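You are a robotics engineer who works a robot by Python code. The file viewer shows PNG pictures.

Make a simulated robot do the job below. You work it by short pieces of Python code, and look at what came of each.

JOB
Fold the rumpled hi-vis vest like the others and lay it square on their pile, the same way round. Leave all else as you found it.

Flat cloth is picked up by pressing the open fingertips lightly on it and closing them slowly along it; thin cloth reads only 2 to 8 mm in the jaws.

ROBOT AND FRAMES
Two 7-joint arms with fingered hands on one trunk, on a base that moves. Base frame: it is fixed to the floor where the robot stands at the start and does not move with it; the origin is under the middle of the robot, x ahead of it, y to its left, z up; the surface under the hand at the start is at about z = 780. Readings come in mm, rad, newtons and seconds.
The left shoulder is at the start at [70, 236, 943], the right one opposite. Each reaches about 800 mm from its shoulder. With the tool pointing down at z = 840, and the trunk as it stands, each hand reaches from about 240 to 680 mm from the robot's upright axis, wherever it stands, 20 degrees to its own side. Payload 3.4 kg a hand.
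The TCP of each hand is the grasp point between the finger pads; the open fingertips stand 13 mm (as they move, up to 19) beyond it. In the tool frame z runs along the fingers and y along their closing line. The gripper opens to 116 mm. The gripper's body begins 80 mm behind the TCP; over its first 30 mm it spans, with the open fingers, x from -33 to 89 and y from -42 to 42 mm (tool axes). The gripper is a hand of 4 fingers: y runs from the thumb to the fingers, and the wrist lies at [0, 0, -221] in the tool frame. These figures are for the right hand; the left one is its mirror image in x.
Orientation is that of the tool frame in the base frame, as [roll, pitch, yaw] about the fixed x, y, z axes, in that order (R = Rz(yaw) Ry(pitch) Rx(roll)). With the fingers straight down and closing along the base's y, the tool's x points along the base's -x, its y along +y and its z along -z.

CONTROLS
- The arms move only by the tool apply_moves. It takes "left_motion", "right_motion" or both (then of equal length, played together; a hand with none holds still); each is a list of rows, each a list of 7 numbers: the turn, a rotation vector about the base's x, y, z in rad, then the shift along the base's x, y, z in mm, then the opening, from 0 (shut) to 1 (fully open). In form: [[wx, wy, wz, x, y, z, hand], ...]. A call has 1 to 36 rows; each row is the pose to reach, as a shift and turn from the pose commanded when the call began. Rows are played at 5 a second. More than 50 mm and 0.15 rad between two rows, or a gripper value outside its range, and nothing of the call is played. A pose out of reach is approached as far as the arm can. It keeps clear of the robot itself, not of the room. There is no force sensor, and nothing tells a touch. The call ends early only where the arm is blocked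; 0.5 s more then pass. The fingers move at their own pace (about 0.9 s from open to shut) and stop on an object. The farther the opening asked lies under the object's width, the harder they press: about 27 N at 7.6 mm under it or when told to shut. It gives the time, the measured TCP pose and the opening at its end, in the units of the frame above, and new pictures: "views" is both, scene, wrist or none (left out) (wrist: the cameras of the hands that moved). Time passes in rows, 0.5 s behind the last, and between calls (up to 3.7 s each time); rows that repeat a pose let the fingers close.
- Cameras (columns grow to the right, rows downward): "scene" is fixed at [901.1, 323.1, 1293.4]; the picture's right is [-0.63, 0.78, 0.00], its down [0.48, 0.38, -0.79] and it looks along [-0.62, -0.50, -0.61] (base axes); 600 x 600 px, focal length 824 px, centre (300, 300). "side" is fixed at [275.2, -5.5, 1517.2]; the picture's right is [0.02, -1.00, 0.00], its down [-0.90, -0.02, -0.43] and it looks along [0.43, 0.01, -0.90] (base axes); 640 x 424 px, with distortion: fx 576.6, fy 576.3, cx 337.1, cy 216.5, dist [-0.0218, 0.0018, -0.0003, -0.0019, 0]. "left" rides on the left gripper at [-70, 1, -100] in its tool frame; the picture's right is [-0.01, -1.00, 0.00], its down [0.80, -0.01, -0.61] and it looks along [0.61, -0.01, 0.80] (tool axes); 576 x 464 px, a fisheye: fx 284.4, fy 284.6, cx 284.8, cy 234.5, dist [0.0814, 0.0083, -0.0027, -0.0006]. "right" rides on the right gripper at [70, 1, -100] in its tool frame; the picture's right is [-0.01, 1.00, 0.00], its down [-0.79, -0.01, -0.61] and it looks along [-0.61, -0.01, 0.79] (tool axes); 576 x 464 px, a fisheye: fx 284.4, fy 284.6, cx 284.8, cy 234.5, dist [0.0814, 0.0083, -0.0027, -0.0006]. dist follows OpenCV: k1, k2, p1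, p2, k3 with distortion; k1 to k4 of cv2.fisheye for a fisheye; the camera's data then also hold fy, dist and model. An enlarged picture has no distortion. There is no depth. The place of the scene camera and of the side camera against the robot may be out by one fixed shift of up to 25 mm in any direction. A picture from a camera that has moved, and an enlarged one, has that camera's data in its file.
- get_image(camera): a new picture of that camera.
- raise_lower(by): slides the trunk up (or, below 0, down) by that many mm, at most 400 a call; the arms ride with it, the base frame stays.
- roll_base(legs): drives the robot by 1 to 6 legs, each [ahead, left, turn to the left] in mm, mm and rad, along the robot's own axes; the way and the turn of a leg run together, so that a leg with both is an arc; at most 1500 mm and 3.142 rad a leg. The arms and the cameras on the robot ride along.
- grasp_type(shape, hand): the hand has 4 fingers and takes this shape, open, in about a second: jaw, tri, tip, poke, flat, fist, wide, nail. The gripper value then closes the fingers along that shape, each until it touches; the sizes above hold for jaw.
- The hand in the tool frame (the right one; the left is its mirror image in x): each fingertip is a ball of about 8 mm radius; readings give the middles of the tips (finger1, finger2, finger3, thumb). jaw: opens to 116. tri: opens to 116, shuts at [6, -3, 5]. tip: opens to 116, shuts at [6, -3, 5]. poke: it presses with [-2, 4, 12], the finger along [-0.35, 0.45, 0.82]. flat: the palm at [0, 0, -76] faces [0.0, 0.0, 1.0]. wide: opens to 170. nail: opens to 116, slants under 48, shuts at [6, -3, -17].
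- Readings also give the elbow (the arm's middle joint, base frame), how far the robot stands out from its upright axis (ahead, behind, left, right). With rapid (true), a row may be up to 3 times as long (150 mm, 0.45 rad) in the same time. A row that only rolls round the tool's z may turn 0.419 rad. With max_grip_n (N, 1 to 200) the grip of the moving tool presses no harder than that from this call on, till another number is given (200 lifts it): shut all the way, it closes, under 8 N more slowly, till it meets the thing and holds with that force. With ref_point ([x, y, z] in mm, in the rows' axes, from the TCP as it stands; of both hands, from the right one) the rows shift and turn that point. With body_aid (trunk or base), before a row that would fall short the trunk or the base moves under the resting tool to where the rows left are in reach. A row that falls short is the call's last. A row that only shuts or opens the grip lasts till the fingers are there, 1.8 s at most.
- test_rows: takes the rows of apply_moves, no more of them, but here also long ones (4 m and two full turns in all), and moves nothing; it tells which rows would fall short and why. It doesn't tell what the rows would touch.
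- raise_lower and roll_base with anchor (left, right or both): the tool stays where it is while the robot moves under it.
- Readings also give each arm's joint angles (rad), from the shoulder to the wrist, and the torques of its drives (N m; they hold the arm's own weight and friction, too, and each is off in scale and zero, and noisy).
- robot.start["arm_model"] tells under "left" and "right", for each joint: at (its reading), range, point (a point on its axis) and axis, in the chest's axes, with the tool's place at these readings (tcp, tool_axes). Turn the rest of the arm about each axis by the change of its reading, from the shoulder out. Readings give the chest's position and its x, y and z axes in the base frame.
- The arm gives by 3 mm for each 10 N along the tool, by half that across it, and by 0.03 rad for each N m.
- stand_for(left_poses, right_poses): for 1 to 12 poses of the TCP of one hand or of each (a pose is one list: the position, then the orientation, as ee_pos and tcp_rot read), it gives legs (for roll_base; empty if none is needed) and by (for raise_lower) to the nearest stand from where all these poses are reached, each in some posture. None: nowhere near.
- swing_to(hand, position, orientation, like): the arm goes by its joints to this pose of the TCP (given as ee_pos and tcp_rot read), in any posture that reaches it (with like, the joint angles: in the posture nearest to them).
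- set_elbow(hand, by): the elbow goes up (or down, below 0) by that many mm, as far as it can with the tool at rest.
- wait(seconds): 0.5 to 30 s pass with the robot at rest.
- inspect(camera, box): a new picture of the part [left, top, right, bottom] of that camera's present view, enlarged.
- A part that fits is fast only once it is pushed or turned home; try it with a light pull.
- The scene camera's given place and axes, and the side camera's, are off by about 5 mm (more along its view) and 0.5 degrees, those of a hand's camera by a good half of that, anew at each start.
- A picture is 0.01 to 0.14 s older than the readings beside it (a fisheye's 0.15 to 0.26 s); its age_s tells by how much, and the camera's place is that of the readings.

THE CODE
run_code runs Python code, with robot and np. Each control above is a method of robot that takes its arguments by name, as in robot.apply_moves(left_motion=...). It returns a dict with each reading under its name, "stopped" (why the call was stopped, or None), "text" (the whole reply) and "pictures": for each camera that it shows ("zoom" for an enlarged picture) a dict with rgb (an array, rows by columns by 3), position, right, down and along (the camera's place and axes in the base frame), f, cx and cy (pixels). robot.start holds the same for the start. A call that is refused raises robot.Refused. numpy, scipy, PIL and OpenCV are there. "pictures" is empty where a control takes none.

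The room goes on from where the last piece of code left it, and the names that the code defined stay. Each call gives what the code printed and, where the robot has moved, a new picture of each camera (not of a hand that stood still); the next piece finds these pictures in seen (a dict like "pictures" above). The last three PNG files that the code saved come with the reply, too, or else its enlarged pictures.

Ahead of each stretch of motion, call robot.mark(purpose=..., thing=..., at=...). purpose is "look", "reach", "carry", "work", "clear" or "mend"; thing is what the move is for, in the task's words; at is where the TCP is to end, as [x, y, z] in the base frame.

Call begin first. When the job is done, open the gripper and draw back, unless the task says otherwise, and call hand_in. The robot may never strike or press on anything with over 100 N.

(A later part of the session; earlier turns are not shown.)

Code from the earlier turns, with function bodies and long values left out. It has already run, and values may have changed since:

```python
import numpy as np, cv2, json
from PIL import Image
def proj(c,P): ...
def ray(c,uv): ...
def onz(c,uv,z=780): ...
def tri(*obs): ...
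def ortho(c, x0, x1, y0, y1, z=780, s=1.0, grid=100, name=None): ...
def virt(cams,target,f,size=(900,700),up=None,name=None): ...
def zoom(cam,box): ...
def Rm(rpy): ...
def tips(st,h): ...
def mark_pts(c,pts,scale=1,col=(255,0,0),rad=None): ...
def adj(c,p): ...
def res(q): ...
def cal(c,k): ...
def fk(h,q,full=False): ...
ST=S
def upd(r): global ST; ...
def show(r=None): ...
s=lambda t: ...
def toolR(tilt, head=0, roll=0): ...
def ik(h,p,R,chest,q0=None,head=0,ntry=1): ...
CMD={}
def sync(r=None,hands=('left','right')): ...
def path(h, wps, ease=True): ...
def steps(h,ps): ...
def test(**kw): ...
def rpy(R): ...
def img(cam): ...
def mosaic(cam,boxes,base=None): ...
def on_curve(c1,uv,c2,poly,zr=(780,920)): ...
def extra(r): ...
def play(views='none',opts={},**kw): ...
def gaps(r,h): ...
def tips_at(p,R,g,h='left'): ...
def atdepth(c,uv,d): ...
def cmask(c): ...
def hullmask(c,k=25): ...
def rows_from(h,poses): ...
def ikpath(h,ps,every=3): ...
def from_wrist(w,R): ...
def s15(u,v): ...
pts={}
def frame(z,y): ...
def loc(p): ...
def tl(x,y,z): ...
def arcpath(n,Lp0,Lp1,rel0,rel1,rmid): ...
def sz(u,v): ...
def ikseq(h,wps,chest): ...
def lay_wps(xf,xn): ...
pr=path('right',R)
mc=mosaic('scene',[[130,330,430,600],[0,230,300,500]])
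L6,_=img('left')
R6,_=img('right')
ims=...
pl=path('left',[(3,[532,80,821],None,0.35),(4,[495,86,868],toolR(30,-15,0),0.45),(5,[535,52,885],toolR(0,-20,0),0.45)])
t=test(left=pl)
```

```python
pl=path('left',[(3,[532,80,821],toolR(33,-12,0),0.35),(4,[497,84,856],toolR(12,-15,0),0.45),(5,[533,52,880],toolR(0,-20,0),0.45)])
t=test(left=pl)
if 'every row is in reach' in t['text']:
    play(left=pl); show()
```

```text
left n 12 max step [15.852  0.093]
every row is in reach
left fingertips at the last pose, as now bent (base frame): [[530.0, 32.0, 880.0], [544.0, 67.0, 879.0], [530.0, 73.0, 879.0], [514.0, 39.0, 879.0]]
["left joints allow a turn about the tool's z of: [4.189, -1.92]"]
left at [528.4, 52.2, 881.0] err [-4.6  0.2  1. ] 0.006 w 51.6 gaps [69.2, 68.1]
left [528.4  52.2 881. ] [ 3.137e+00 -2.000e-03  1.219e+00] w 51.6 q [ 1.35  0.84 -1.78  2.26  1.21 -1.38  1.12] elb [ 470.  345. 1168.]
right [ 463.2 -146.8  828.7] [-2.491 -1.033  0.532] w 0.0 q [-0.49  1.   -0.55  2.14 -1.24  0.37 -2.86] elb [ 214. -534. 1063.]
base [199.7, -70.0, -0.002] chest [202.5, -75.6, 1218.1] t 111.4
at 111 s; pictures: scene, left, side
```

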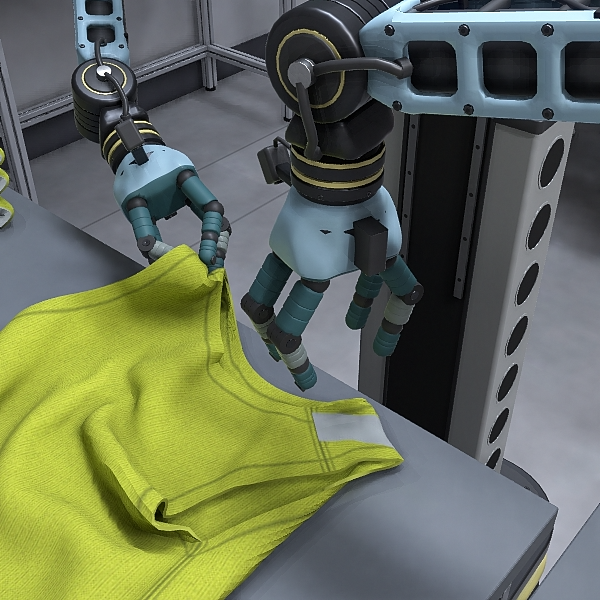

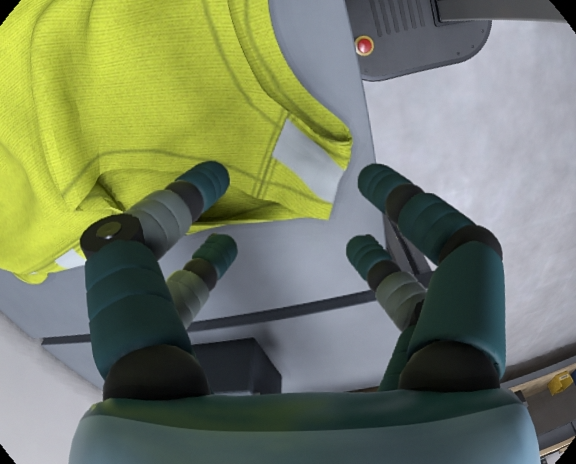

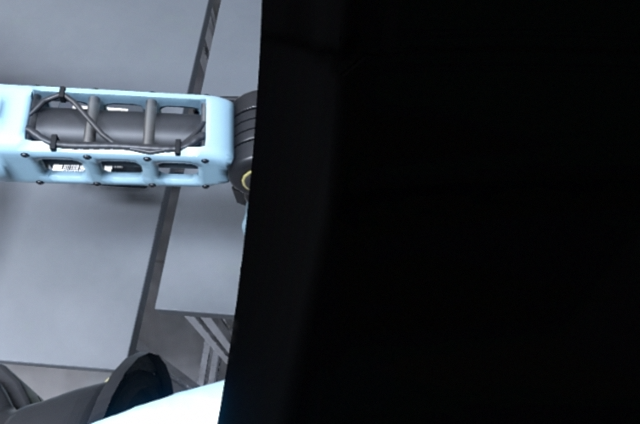

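```python
zc=cal(zoom('scene',[270,370,420,520]),'scene'); zl=zoom('left',[210,70,370,240])
Image.fromarray(np.hstack([zc['rgb'],np.pad(zl['rgb'],((0,24),(0,0),(0,0)))])).save('a.png')
```

```text
at 111 s; pictures: a.png
```

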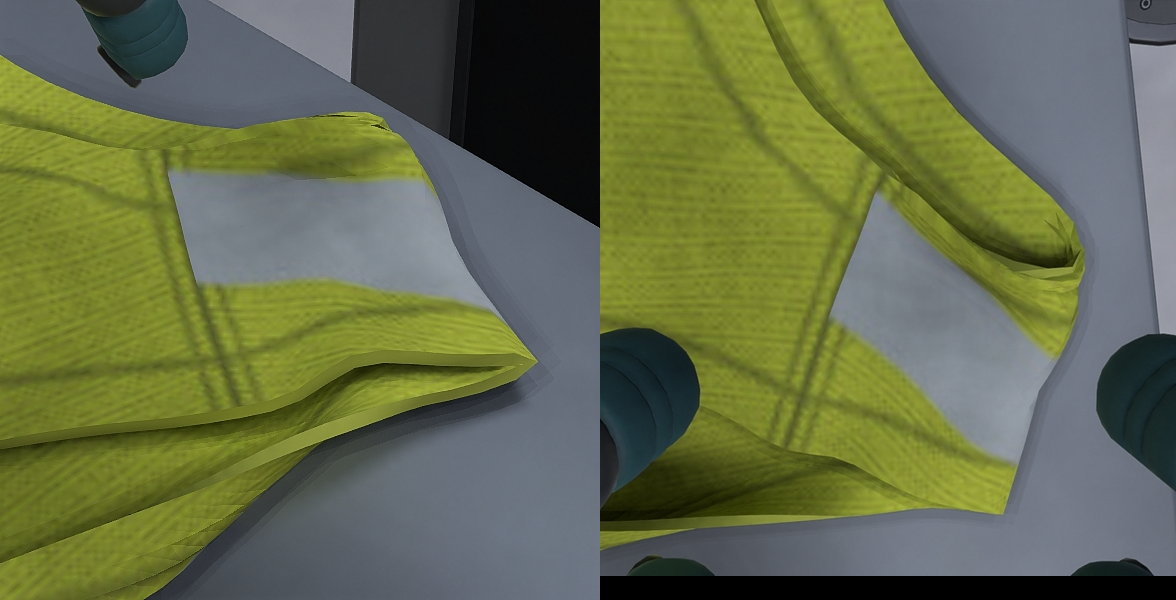

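```python
for nm,a,b in (('stripe inner',(168,171),(878-600,192)),('stripe outer',(197,283),(832-600,317)),('seam outer',(238,408),(787-600,447)),('seam inner',(166,150),(881-600,177)),('fold outer',(537,361),(1003-600,513)),('fold inner',(385,122),(1078-600,262))):
    p,e=tri((zc,a),(zl,b)); pts[nm]=p; print(nm,p,e)
```

```text
stripe inner [520.7  31.2 788.3] [1.3 1.3]
stripe outer [540.2  54.2 786.6] [1.5 1.5]
seam outer [562.9  81.5 789.3] [1.4 1.4]
seam inner [518.5  28.4 790.8] [0.8 0.8]
fold outer [516.3 119.6 789.1] [1.6 1.6]
fold inner [483.6  59.3 791.5] [0.8 0.8]
at 111 s; pictures: none, as the robot has not moved
```

```python
sync()
Rg=toolR(0,-38,0)
pl=path('left',[(5,[541,55,820],Rg,0.39),(3,[541,55,799],None,None),(1,None,None,None),(7,None,None,0.0),(2,None,None,None),(4,[537,58,835],None,None)])
play(left=pl); print(ST['left_fingertips'])
zc=cal(zoom('scene',[250,330,430,510]),'scene'); zl=zoom('left',[190,90,390,290])
Image.fromarray(np.hstack([zc['rgb'],np.pad(zl['rgb'],((0,24),(0,0),(0,0)))])).save('a.png')
```

```text
["left joints allow a turn about the tool's z of: [3.84, -2.967]"]
left at [539.5, 57.1, 833.8] err [ 2.5 -0.9 -1.2] 0.005 w 14.2 gaps [16.4, 15.3]
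[[-19.2, 7.7, 0.9], [19.0, 7.5, 2.3], [19.0, -7.8, 2.7], [-19.5, -8.7, 1.5]]
at 118 s; pictures: scene, left, side, a.png
```

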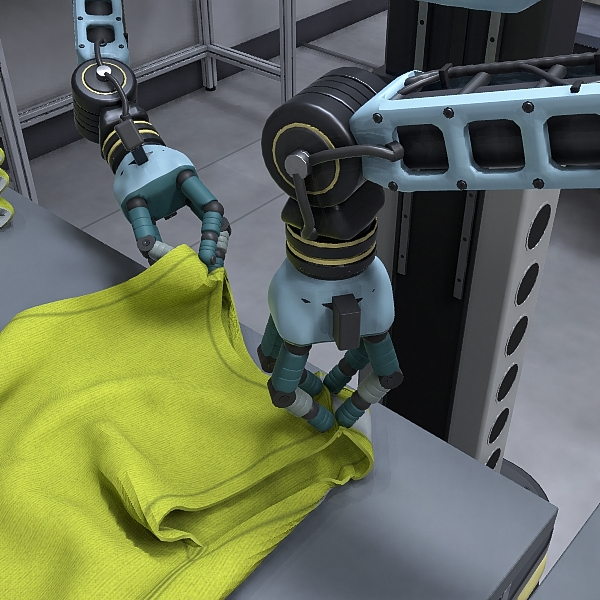

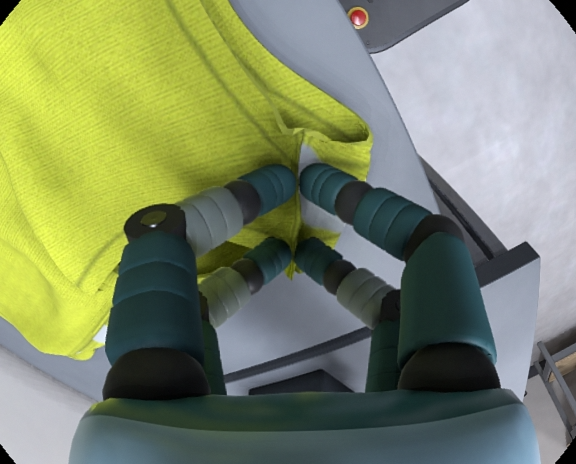

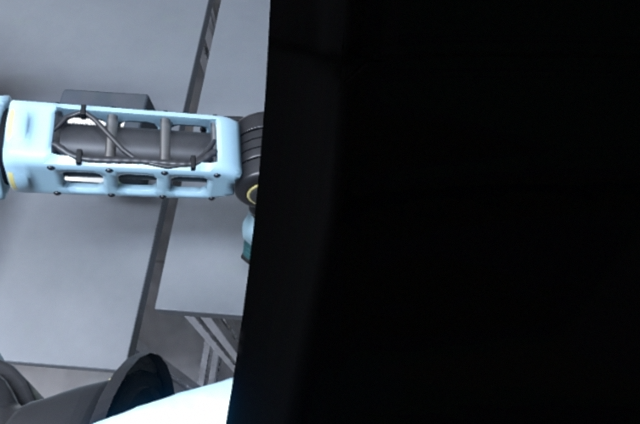

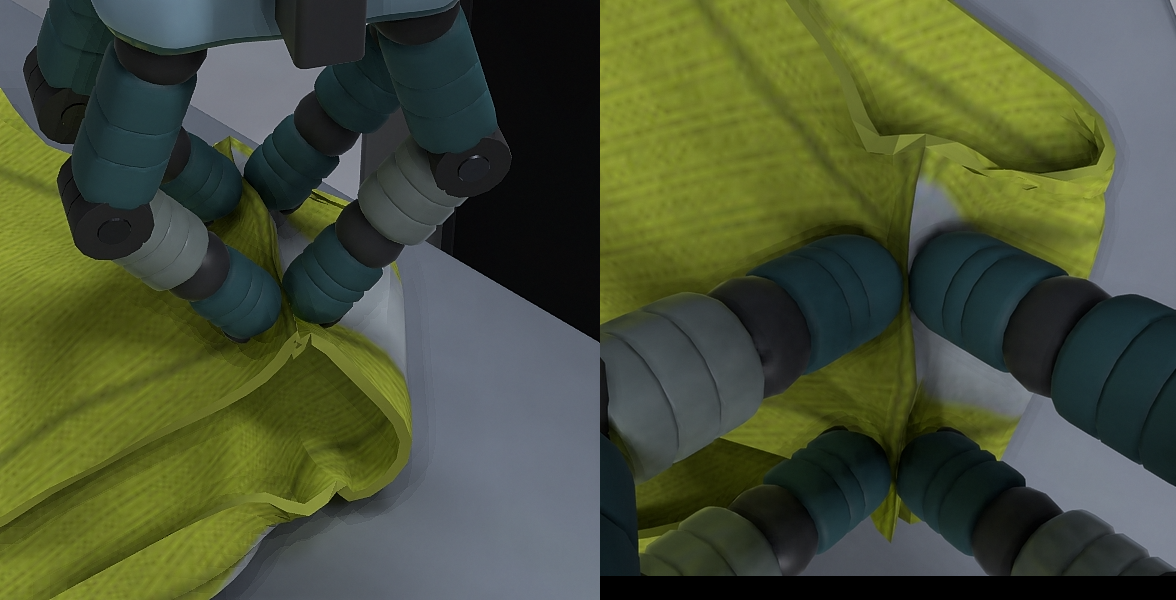

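```python
pT=np.array(ST['left_ee_pos']); RT=Rm(ST['left_tcp_rot'])
print(tips(ST,'left').round(1))
for nm,a,b in (('inner end',(228,137),(925-600,140)),('outer end',(308,333),(891-600,541)),('outer end2',(300,338),(912-600,522))):
    p,e=tri((zc,a),(zl,b)); print(nm,p,e,loc(p))
for uv in [(265,200),(275,235),(278,260)]:
    for z_ in np.arange(820,850,.5):
        p=onz(zc,uv,z_)
        if loc(p)[1]>0 and loc(onz(zc,uv,z_-.5))[1]<=0 or loc(p)[1]<0 and loc(onz(zc,uv,z_-.5))[1]>=0: print(uv,loc(p))
zl2=zoom('left',[260,150,340,290]); zc2=cal(zoom('scene',[300,360,370,450]),'scene')
Image.fromarray(np.hstack([mark_pts(zc2,tips(ST,'left'),rad=8),np.pad(mark_pts(zl2,tips(ST,'left'),rad=8),((0,24),(0,0),(0,0)))])).save('a.png')
```

```text
[[533.8  37.2 833. ]
 [557.1  67.5 831.4]
 [545.   76.9 831. ]
 [520.7  47.  832.4]]
inner end [510.8  28.9 826.5] [0.7 0.7] [-39.8  -5.3   7.5]
outer end [557.6  85.8 833.6] [0.6 0.6] [33.8 -3.3  0.1]
outer end2 [554.9  84.9 830. ] [2. 2.] [31.4 -4.9  3.7]
(278, 260) [ 22.2   0.1 -12.3]
at 118 s; pictures: a.png
```

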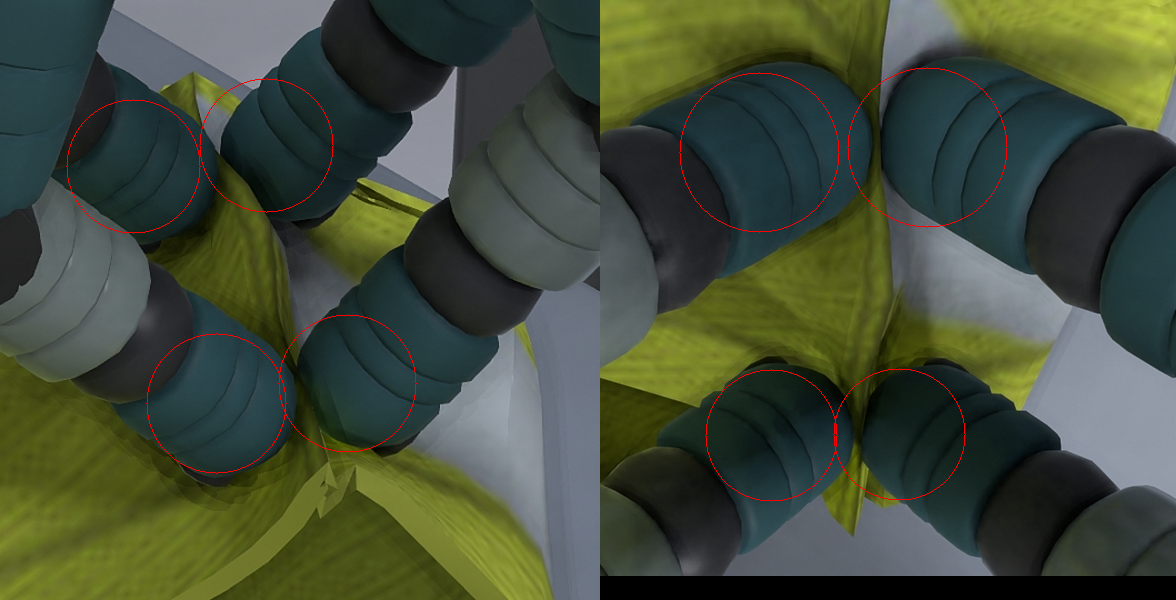

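```python
pl=path('left',[(5,[490,76,850],toolR(0,-33,0),None),(6,[436,90,818],toolR(0,-27,0),None)])
pr=path('right',[(6,None,None,None),(5,CMD['right'][0]+[-12,-4,-4],None,None)])
t=test(left=pl,right=pr)
if 'every row is in reach' in t['text']:
    play(left=pl,right=pr); show()
```

```text
left n 11 max step [14.339  0.017]
right n 11 max step [3.927 0.   ]
every row is in reach
left fingertips at the last pose, as now bent (base frame): [[435.0, 70.0, 817.0], [453.0, 103.0, 816.0], [439.0, 111.0, 816.0], [421.0, 77.0, 816.0]]
right fingertips at the last pose, as now bent (base frame): [[470.0, -145.0, 836.0], [452.0, -155.0, 803.0], [440.0, -150.0, 808.0], [458.0, -139.0, 843.0]]
["left joints allow a turn about the tool's z of: [4.363, -2.094]", "right joints allow a turn about the tool's z of: [6.283, -0.175]"]
left at [437.8, 89.0, 817.1] err [ 1.8 -1.  -0.9] 0.006 w 14.2 gaps [16.4, 15.3]
right at [452.2, -150.8, 825.7] err [1. 0. 1.] 0.0 w 0.0 gaps [15.7, 13.3]
left [437.8  89.  817.1] [-3.137e+00  3.000e-03  1.101e+00] w 14.2 q [ 1.18  1.   -2.    2.44  0.83 -1.29  1.13] elb [ 424.  374. 1141.]
right [ 452.2 -150.8  825.7] [-2.491 -1.033  0.532] w 0.0 q [-0.6   0.96 -0.46  2.15 -1.25  0.41 -2.9 ] elb [ 198. -528. 1064.]
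base [199.7, -70.0, -0.002] chest [201.7, -75.5, 1217.5] t 120.6
at 121 s; pictures: scene, right, left, side
```

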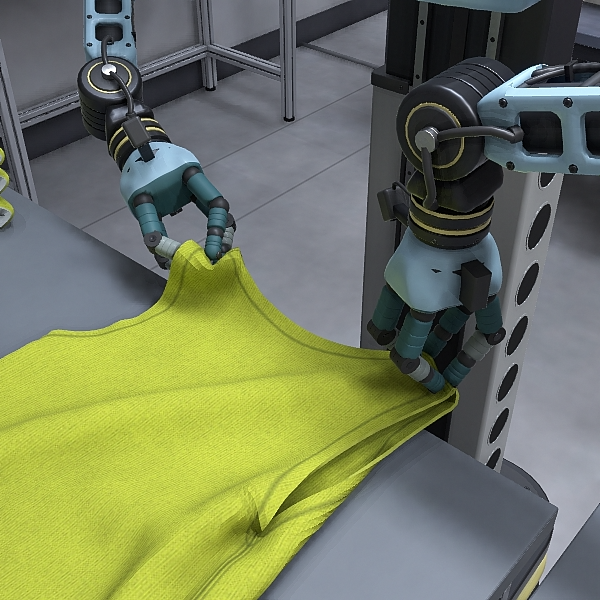

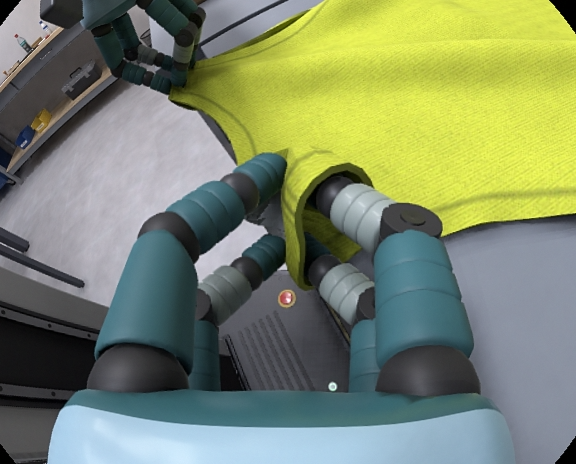

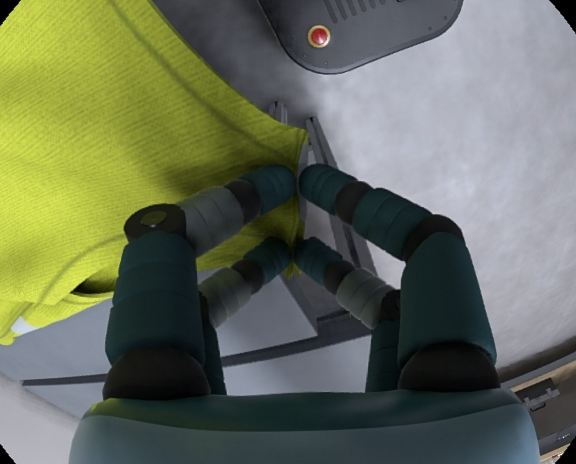

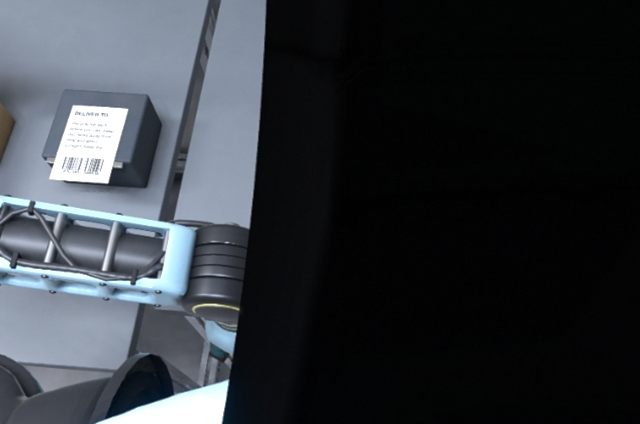

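```python
robot.mark(purpose='clear',thing='shoulders of the flat vest',at=[560,110,1050])
p0,R0,_=CMD['right']
pr=path('right',[(3,p0+[0,0,2],None,0.25),(5,p0-75*R0[:,2],None,0.3),(8,[470,-235,980],toolR(50,72,120),0.4)])
pl=path('left',[(3,[436,90,819],None,0.3),(5,[455,92,890],toolR(0,-15,0),0.45),(8,[560,110,1050],toolR(0,0,90),0.5)])
pl=path('left',[(3,[436,90,819],None,0.3),(5,[470,92,885],toolR(0,-27,15),0.45),(8,[560,110,1050],toolR(0,0,90),0.5)])
t=test(left=pl,right=pr)
if 'every row is in reach' in t['text']:
    play(left=pl,right=pr)
    robot.mark(purpose='reach',thing='side edges of the vest',at=[570,-190,1050])
    Rr=toolR(0,0,-90); q,e,el=ik('right',[570,-190,1050],Rr,np.array(ST['chest position']),[1.7,0.9,-1.6,2.0,1.5,-1.8,-0.6]); print(q.round(2),e)
    upd(robot.swing_to(hand='right',position=[570,-190,1050],orientation=rpy(Rr),like=q.tolist())); show(); sync()
```

```text
left n 16 max step [31.595  0.105]
right n 16 max step [22.894  0.041]
right hand would fall short: row 13, 14, 15, 16 (row 13: joint 1, 4 at its end (1 is at the shoulder); short by 23.0 mm and 0.052 rad; the last pose is in reach with the trunk moved by 100.0 mm; with body_aid the robot looks for a place from which the rows are in reach)
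left fingertips at the last pose, as now bent (base frame): [[542.0, 103.0, 1049.0], [580.0, 102.0, 1048.0], [580.0, 118.0, 1048.0], [542.0, 119.0, 1048.0]]
right fingertips at the last pose, as now bent (base frame): [[491.0, -230.0, 985.0], [466.0, -243.0, 960.0], [455.0, -236.0, 966.0], [482.0, -221.0, 993.0]]
at 121 s; pictures: scene, side
```

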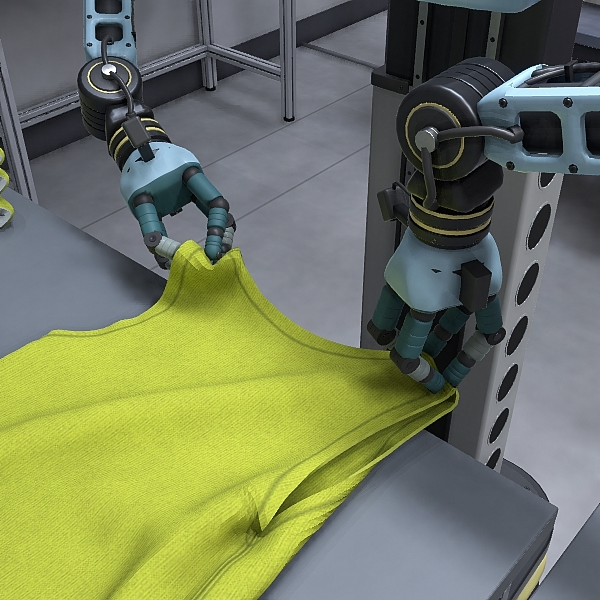

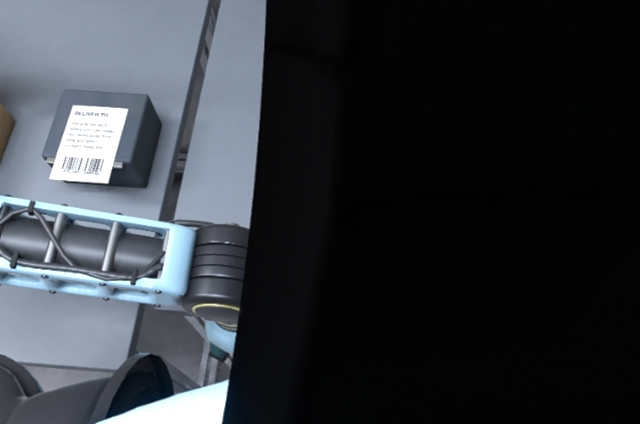

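```python
pr=path('right',[(3,p0+[0,0,2],None,0.25),(5,p0-75*R0[:,2],None,0.3),(8,[560,-225,975],toolR(55,72,120),0.45)])
t=test(left=pl,right=pr)
if 'every row is in reach' in t['text']:
    play(left=pl,right=pr)
    robot.mark(purpose='reach',thing='side edges of the vest',at=[570,-190,1050])
    Rr=toolR(0,0,-90); q,e,el=ik('right',[570,-190,1050],Rr,np.array(ST['chest position']),[1.7,0.9,-1.6,2.0,1.5,-1.8,-0.6]); print(q.round(2),e)
    upd(robot.swing_to(hand='right',position=[570,-190,1050],orientation=rpy(Rr),like=q.tolist())); show(); sync()
```

```text
left n 16 max step [31.595  0.105]
right n 16 max step [31.549  0.033]
every row is in reach
left fingertips at the last pose, as now bent (base frame): [[542.0, 103.0, 1049.0], [580.0, 102.0, 1048.0], [580.0, 118.0, 1048.0], [542.0, 119.0, 1048.0]]
right fingertips at the last pose, as now bent (base frame): [[581.0, -220.0, 981.0], [556.0, -232.0, 955.0], [546.0, -225.0, 961.0], [571.0, -212.0, 990.0]]
["left joints allow a turn about the tool's z of: [2.618, -3.316]", "right joints allow a turn about the tool's z of: [5.061, -1.047]"]
left at [561.9, 110.1, 1047.7] err [ 1.9  0.1 -2.3] 0.004 w 57.8 gaps [72.6, 73.9]
right at [560.6, -226.8, 973.9] err [ 0.6 -1.8 -1.1] 0.006 w 51.6 gaps [68.0, 67.8]
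[ 1.67  0.77 -1.49  2.14  1.71 -1.65 -0.19] 0.0010962215020969958
left [ 561.3  110.2 1048.6] [3.141e+00 4.000e-03 3.000e-03] w 57.8 q [ 1.78  1.06 -1.59  2.27  1.75 -1.62 -0.35] elb [ 427.  387. 1247.]
right [ 569.3 -189.7 1048.7] [ 3.141  0.    -3.141] w 52.1 q [ 1.67  0.77 -1.49  2.15  1.71 -1.66 -0.18] elb [ 484. -484. 1239.]
base [199.7, -70.1, -0.002] chest [202.3, -74.9, 1218.0] t 129.1
at 129 s; pictures: scene, right, left, side
```

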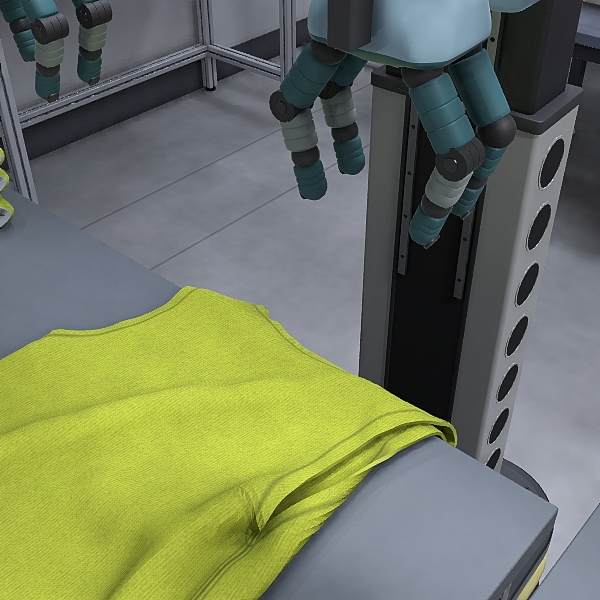

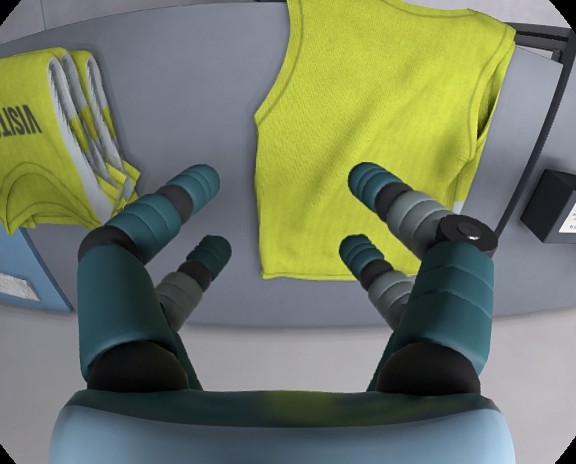

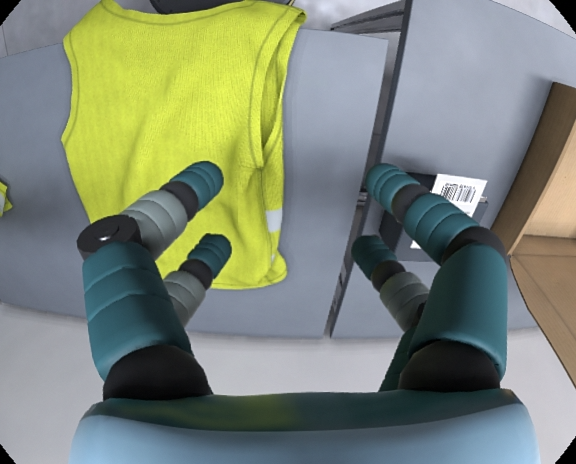

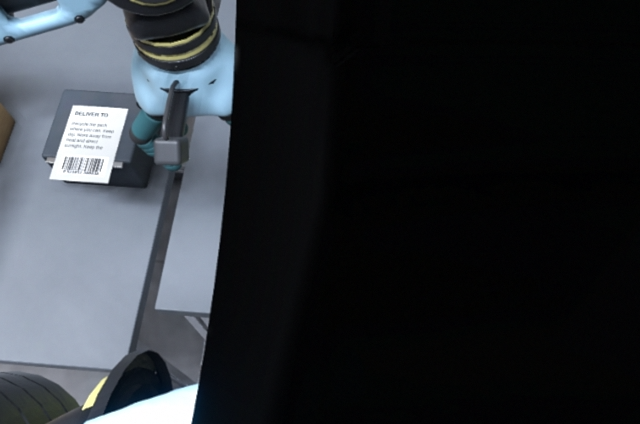

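```python
def omos(cams,x0,x1,y0,y1,z=788,s=1.5,grid=50):
    out=None
    for c in cams:
        im=ortho(c,x0,x1,y0,y1,z=z,s=s,grid=0)
        if out is None: out=im
        else:
            m=cv2.erode((im.sum(-1)>0).astype(np.uint8),np.ones((5,5),np.uint8))>0; out[m]=im[m]
    ov=out.copy()
    for x in range(int(np.ceil(x0/grid))*grid,int(x1)+1,grid): cv2.line(ov,(0,int((x1-x)*s)),(out.shape[1],int((x1-x)*s)),(255,0,0),1)
    for y in range(int(np.ceil(y0/grid))*grid,int(y1)+1,grid): cv2.line(ov,(int((y1-y)*s),0),(int((y1-y)*s),out.shape[0]),(255,0,0),1)
    out=cv2.addWeighted(ov,0.3,out,0.7,0)
    for x in range(int(np.ceil(x0/grid))*grid,int(x1)+1,grid): cv2.putText(out,str(x),(2,int((x1-x)*s)-2),0,0.4,(255,255,255),1)
    for y in range(int(np.ceil(y0/grid))*grid,int(y1)+1,grid): cv2.putText(out,str(y),(int((y1-y)*s)+2,12),0,0.4,(255,255,255),1)
    return out
mL=mosaic('left',[[50,0,220,170],[170,0,330,160],[190,140,310,300]]); mR=mosaic('right',[[240,0,400,160],[380,0,530,170],[240,140,430,300]])
Image.fromarray(np.hstack([omos(mL,400,1000,-270,200),omos(mR,400,1000,-270,200)])).save('a.png')
Image.fromarray(np.hstack([mL[3]['rgb'],mL[2]['rgb']])).save('b.png')
```

```text
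at 129 s; pictures: a.png, b.png
```

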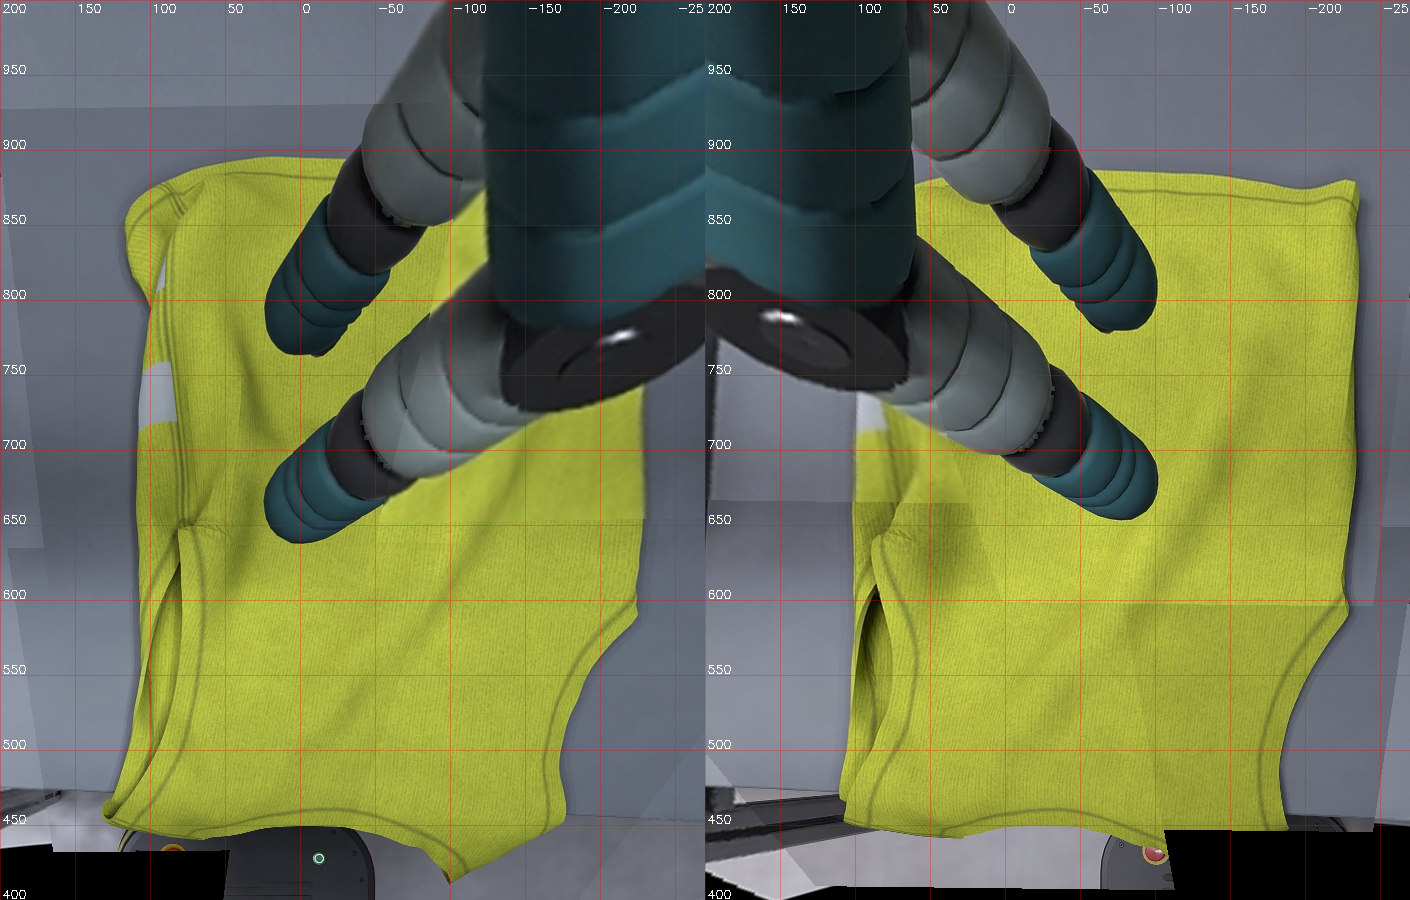

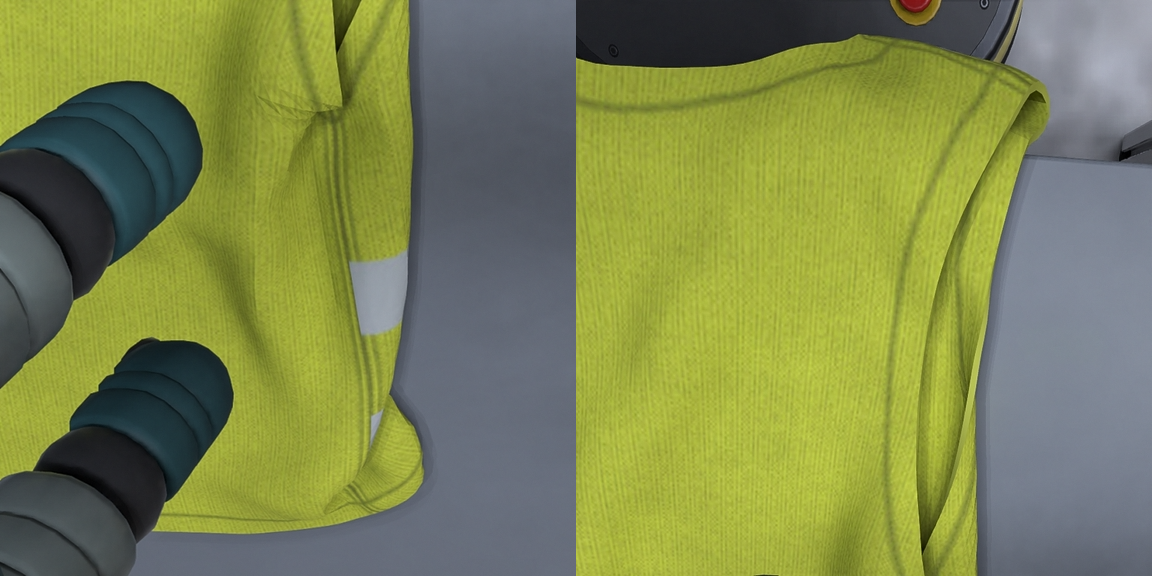

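```python
def oraw(cams,x0,x1,y0,y1,z,s):
    out=None
    for c in cams:
        im=ortho(c,x0,x1,y0,y1,z=z,s=s,grid=0)
        if out is None: out=im
        else:
            m=cv2.erode((im.sum(-1)>0).astype(np.uint8),np.ones((5,5),np.uint8))>0; out[m]=im[m]
    return out
def sweep(A,B,box,zs_,s=1.5,win=15,sh=(0,0)):
    sc_=[]
    for z_ in zs_:
        a=oraw(A,*box,z_,s).astype(np.float32)[...,1]; b=oraw(B,box[0]+sh[0],box[1]+sh[0],box[2]+sh[1],box[3]+sh[1],z_,s).astype(np.float32)[...,1]
        b=b[:a.shape[0],:a.shape[1]]
        a=cv2.GaussianBlur(a,(0,0),1.0)-cv2.GaussianBlur(a,(0,0),6); b=cv2.GaussianBlur(b,(0,0),1.0)-cv2.GaussianBlur(b,(0,0),6)
        f=lambda x:cv2.GaussianBlur(x,(0,0),win/2)
        sc_.append(f(a*b)/np.sqrt(f(a*a)*f(b*b)+1e-3))
    sc_=np.array(sc_); return np.array(zs_)[sc_.argmax(0)],sc_.max(0)
Hh,Qq=sweep(mL,mR,(430,920,-250,150),np.arange(776,830,1.5),win=18)
im=cv2.applyColorMap(np.clip((Hh-776)*255/54,0,255).astype(np.uint8),cv2.COLORMAP_JET)[...,::-1].copy(); im[Qq<0.3]=0
zc=cal(zoom('scene',[130,400,400,600]),'scene')
Image.fromarray(im).save('a.png'); Image.fromarray(zc['rgb']).save('b.png')
print('L armpit',tri((mL[3],(340,107)),(cal(seen['scene'],'scene'),(260,535))))
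for x_ in (520,560,600,640): print(x_,[int(Hh[int((920-x_)*1.5),int((150-y_)*1.5)]) for y_ in range(110,-240,-15)])
```

```text
L armpit (array([644.7,  81. , 795.8]), array([0.6, 0.6]))
520 [779, 782, 777, 777, 777, 777, 779, 786, 788, 788, 779, 779, 779, 779, 779, 779, 780, 780, 780, 779, 776, 776, 827, 803]
560 [783, 783, 780, 777, 776, 777, 777, 777, 777, 789, 791, 789, 785, 779, 779, 780, 780, 780, 779, 780, 779, 776, 776, 779]
600 [780, 786, 794, 812, 794, 776, 791, 803, 803, 798, 815, 783, 828, 827, 827, 780, 780, 780, 813, 806, 812, 785, 785, 785]
640 [780, 780, 786, 828, 792, 779, 812, 780, 792, 813, 804, 777, 780, 803, 795, 789, 780, 780, 780, 780, 780, 782, 788, 788]
at 129 s; pictures: a.png, b.png
```

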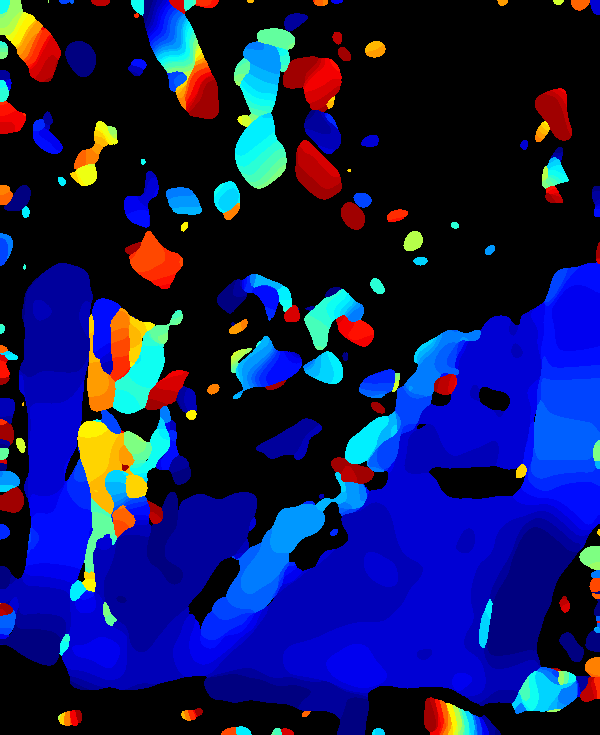

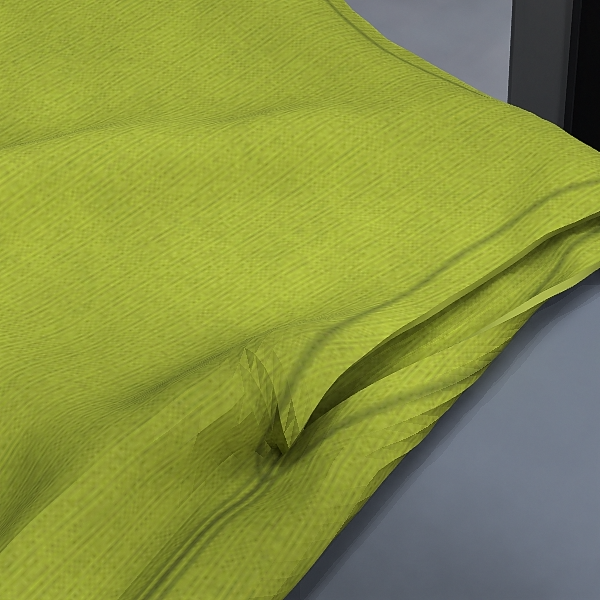

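```python
robot.mark(purpose='reach',thing='left side seam of the vest',at=[752,88,797])
pl=path('left',[(10,[750,90,875],toolR(0,3,90),0.43)])
t=test(left=pl)
if 'every row is in reach' in t['text']:
    play(left=pl)
    zl=zoom('left',[170,40,400,270])
    print('band corners',onz(zl,(288,288),797))
    Image.fromarray(mark_pts(zl,list(tips_at([752,88,797],toolR(0,3,90),0.43)),scale=1.5,rad=8)).save('a.png')
```

```text
left n 10 max step [3.8066e+01 5.0000e-03]
every row is in reach
left fingertips at the last pose, as now bent (base frame): [[733.0, 52.0, 871.0], [771.0, 54.0, 871.0], [767.0, 128.0, 871.0], [729.0, 126.0, 871.0]]
["left joints allow a turn about the tool's z of: [2.269, -3.665]"]
left at [749.3, 89.7, 875.0] err [-0.7 -0.3  0. ] 0.006 w 50.0 gaps [65.6, 65.9]
band corners [739.28936879  88.73362256 797.        ]
at 132 s; pictures: scene, left, side, a.png
```

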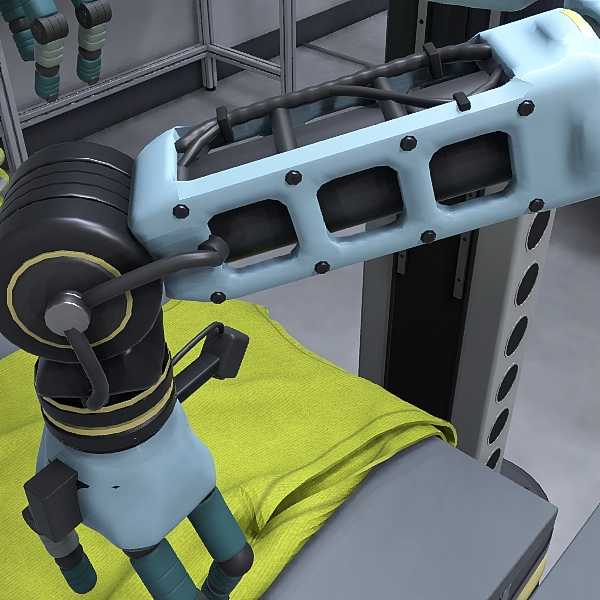

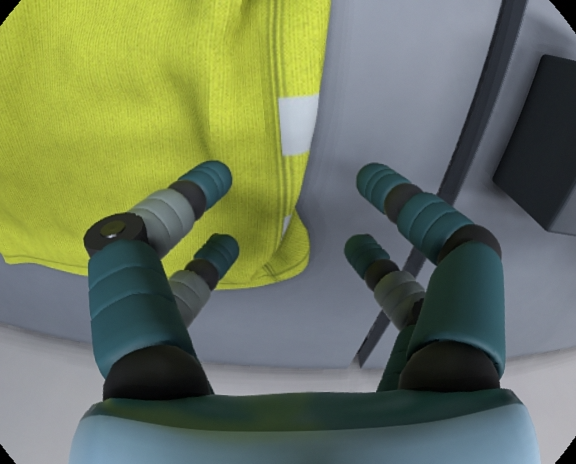

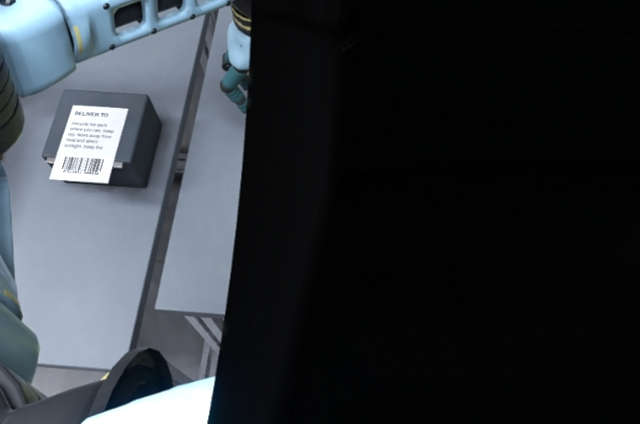

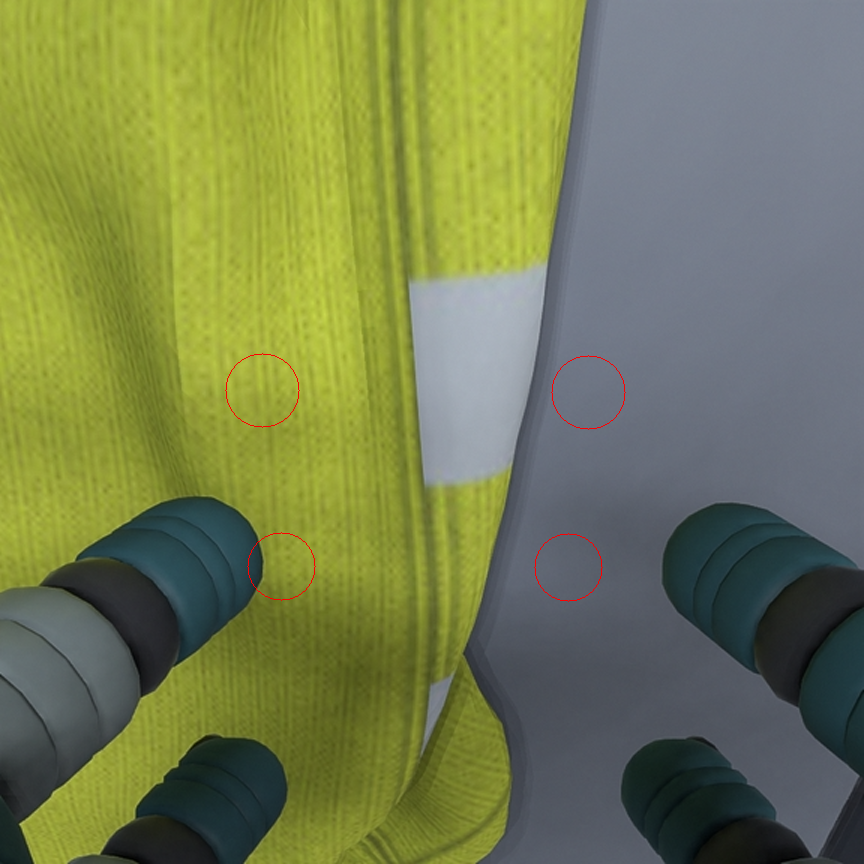

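```python
print(tri((mL[3],(351,262)),(zl,s15(410,281))),tri((mL[3],(361,335)),(zl,s15(425,486))))
pl=path('left',[(5,[752,86,812],None,0.48),(2,[752,86,796.5],None,None),(1,None,None,None),(8,None,None,0.0),(2,None,None,None)])
play(left=pl); print(ST['left_fingertips'])
zl=zoom('left',[190,90,390,290]); Image.fromarray(zl['rgb']).save('a.png')
```

```text
(array([712.1,  83.6, 799.8]), array([0.5, 0.5])) (array([747.5,  87.8, 804.1]), array([0., 0.]))
["left joints allow a turn about the tool's z of: [2.094, -3.84]"]
left at [752.7, 84.3, 800.3] err [ 0.7 -1.7  3.8] 0.006 w 15.7 gaps [18.3, 17.6]
[[-19.2, 6.9, 0.7], [19.3, 9.6, 1.6], [19.4, -8.0, 2.1], [-20.2, -11.3, 2.1]]
at 136 s; pictures: scene, left, side, a.png
```

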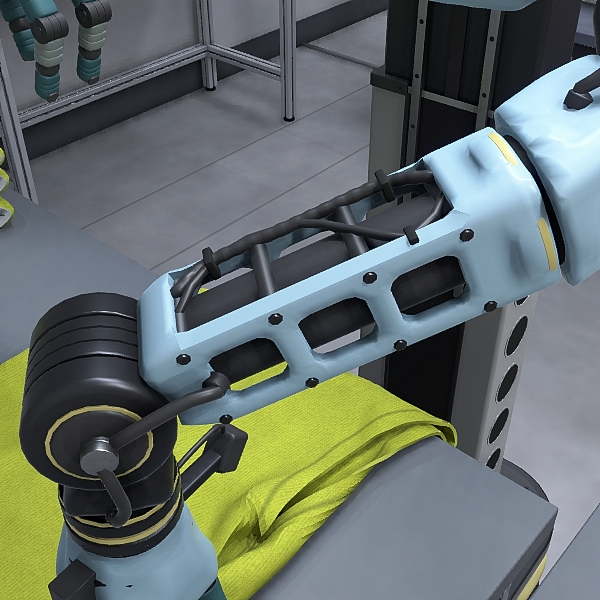

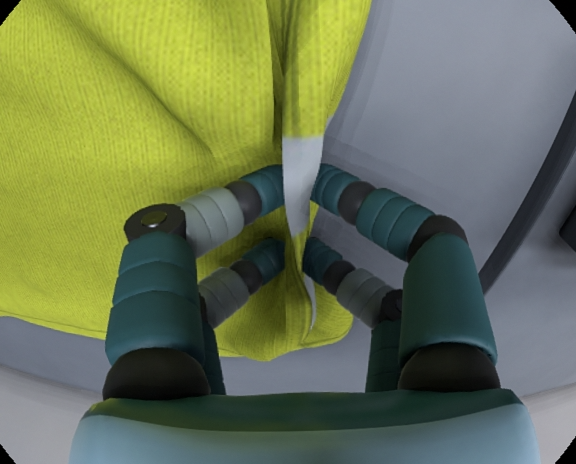

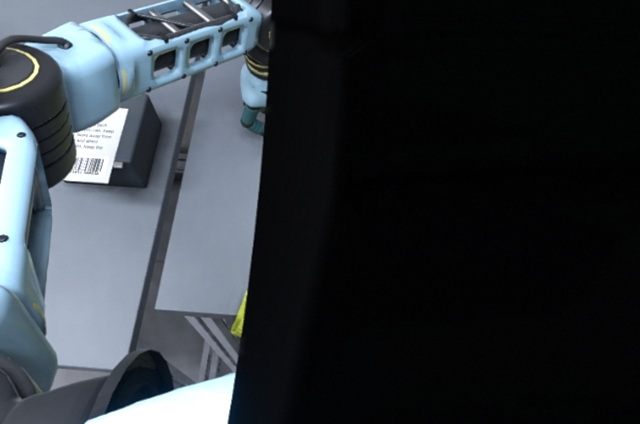

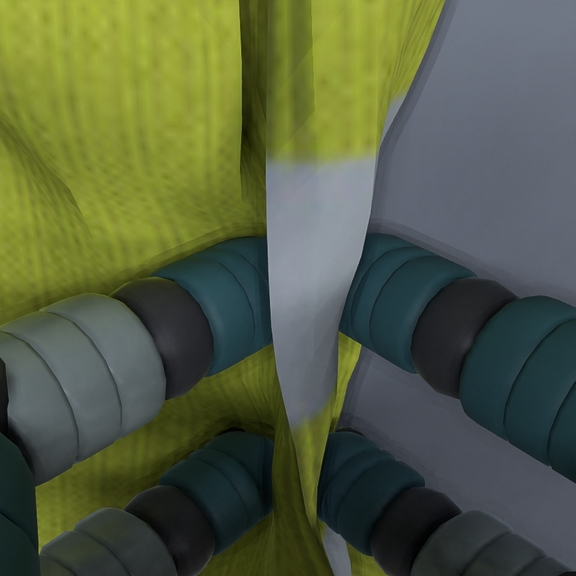

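```python
robot.mark(purpose='work',thing='pull the left side of the vest out flat',at=[752,136,812])
pl=path('left',[(3,[752,96,822],None,None),(5,[752,136,812],None,None)])
play(left=pl)
mR=mosaic('right',[[240,0,400,160],[380,0,530,170],[240,140,430,300]])
Image.fromarray(np.hstack([omos([seen['left']] if False else [img('left')[0]],400,1000,-270,200),omos(mR,400,1000,-270,200)])).save('a.png')
```

```text
["left joints allow a turn about the tool's z of: [2.094, -3.84]"]
left at [751.1, 136.5, 813.1] err [-0.9  0.5  1.1] 0.003 w 15.1 gaps [17.2, 17.6]
at 138 s; pictures: scene, left, side, a.png
```

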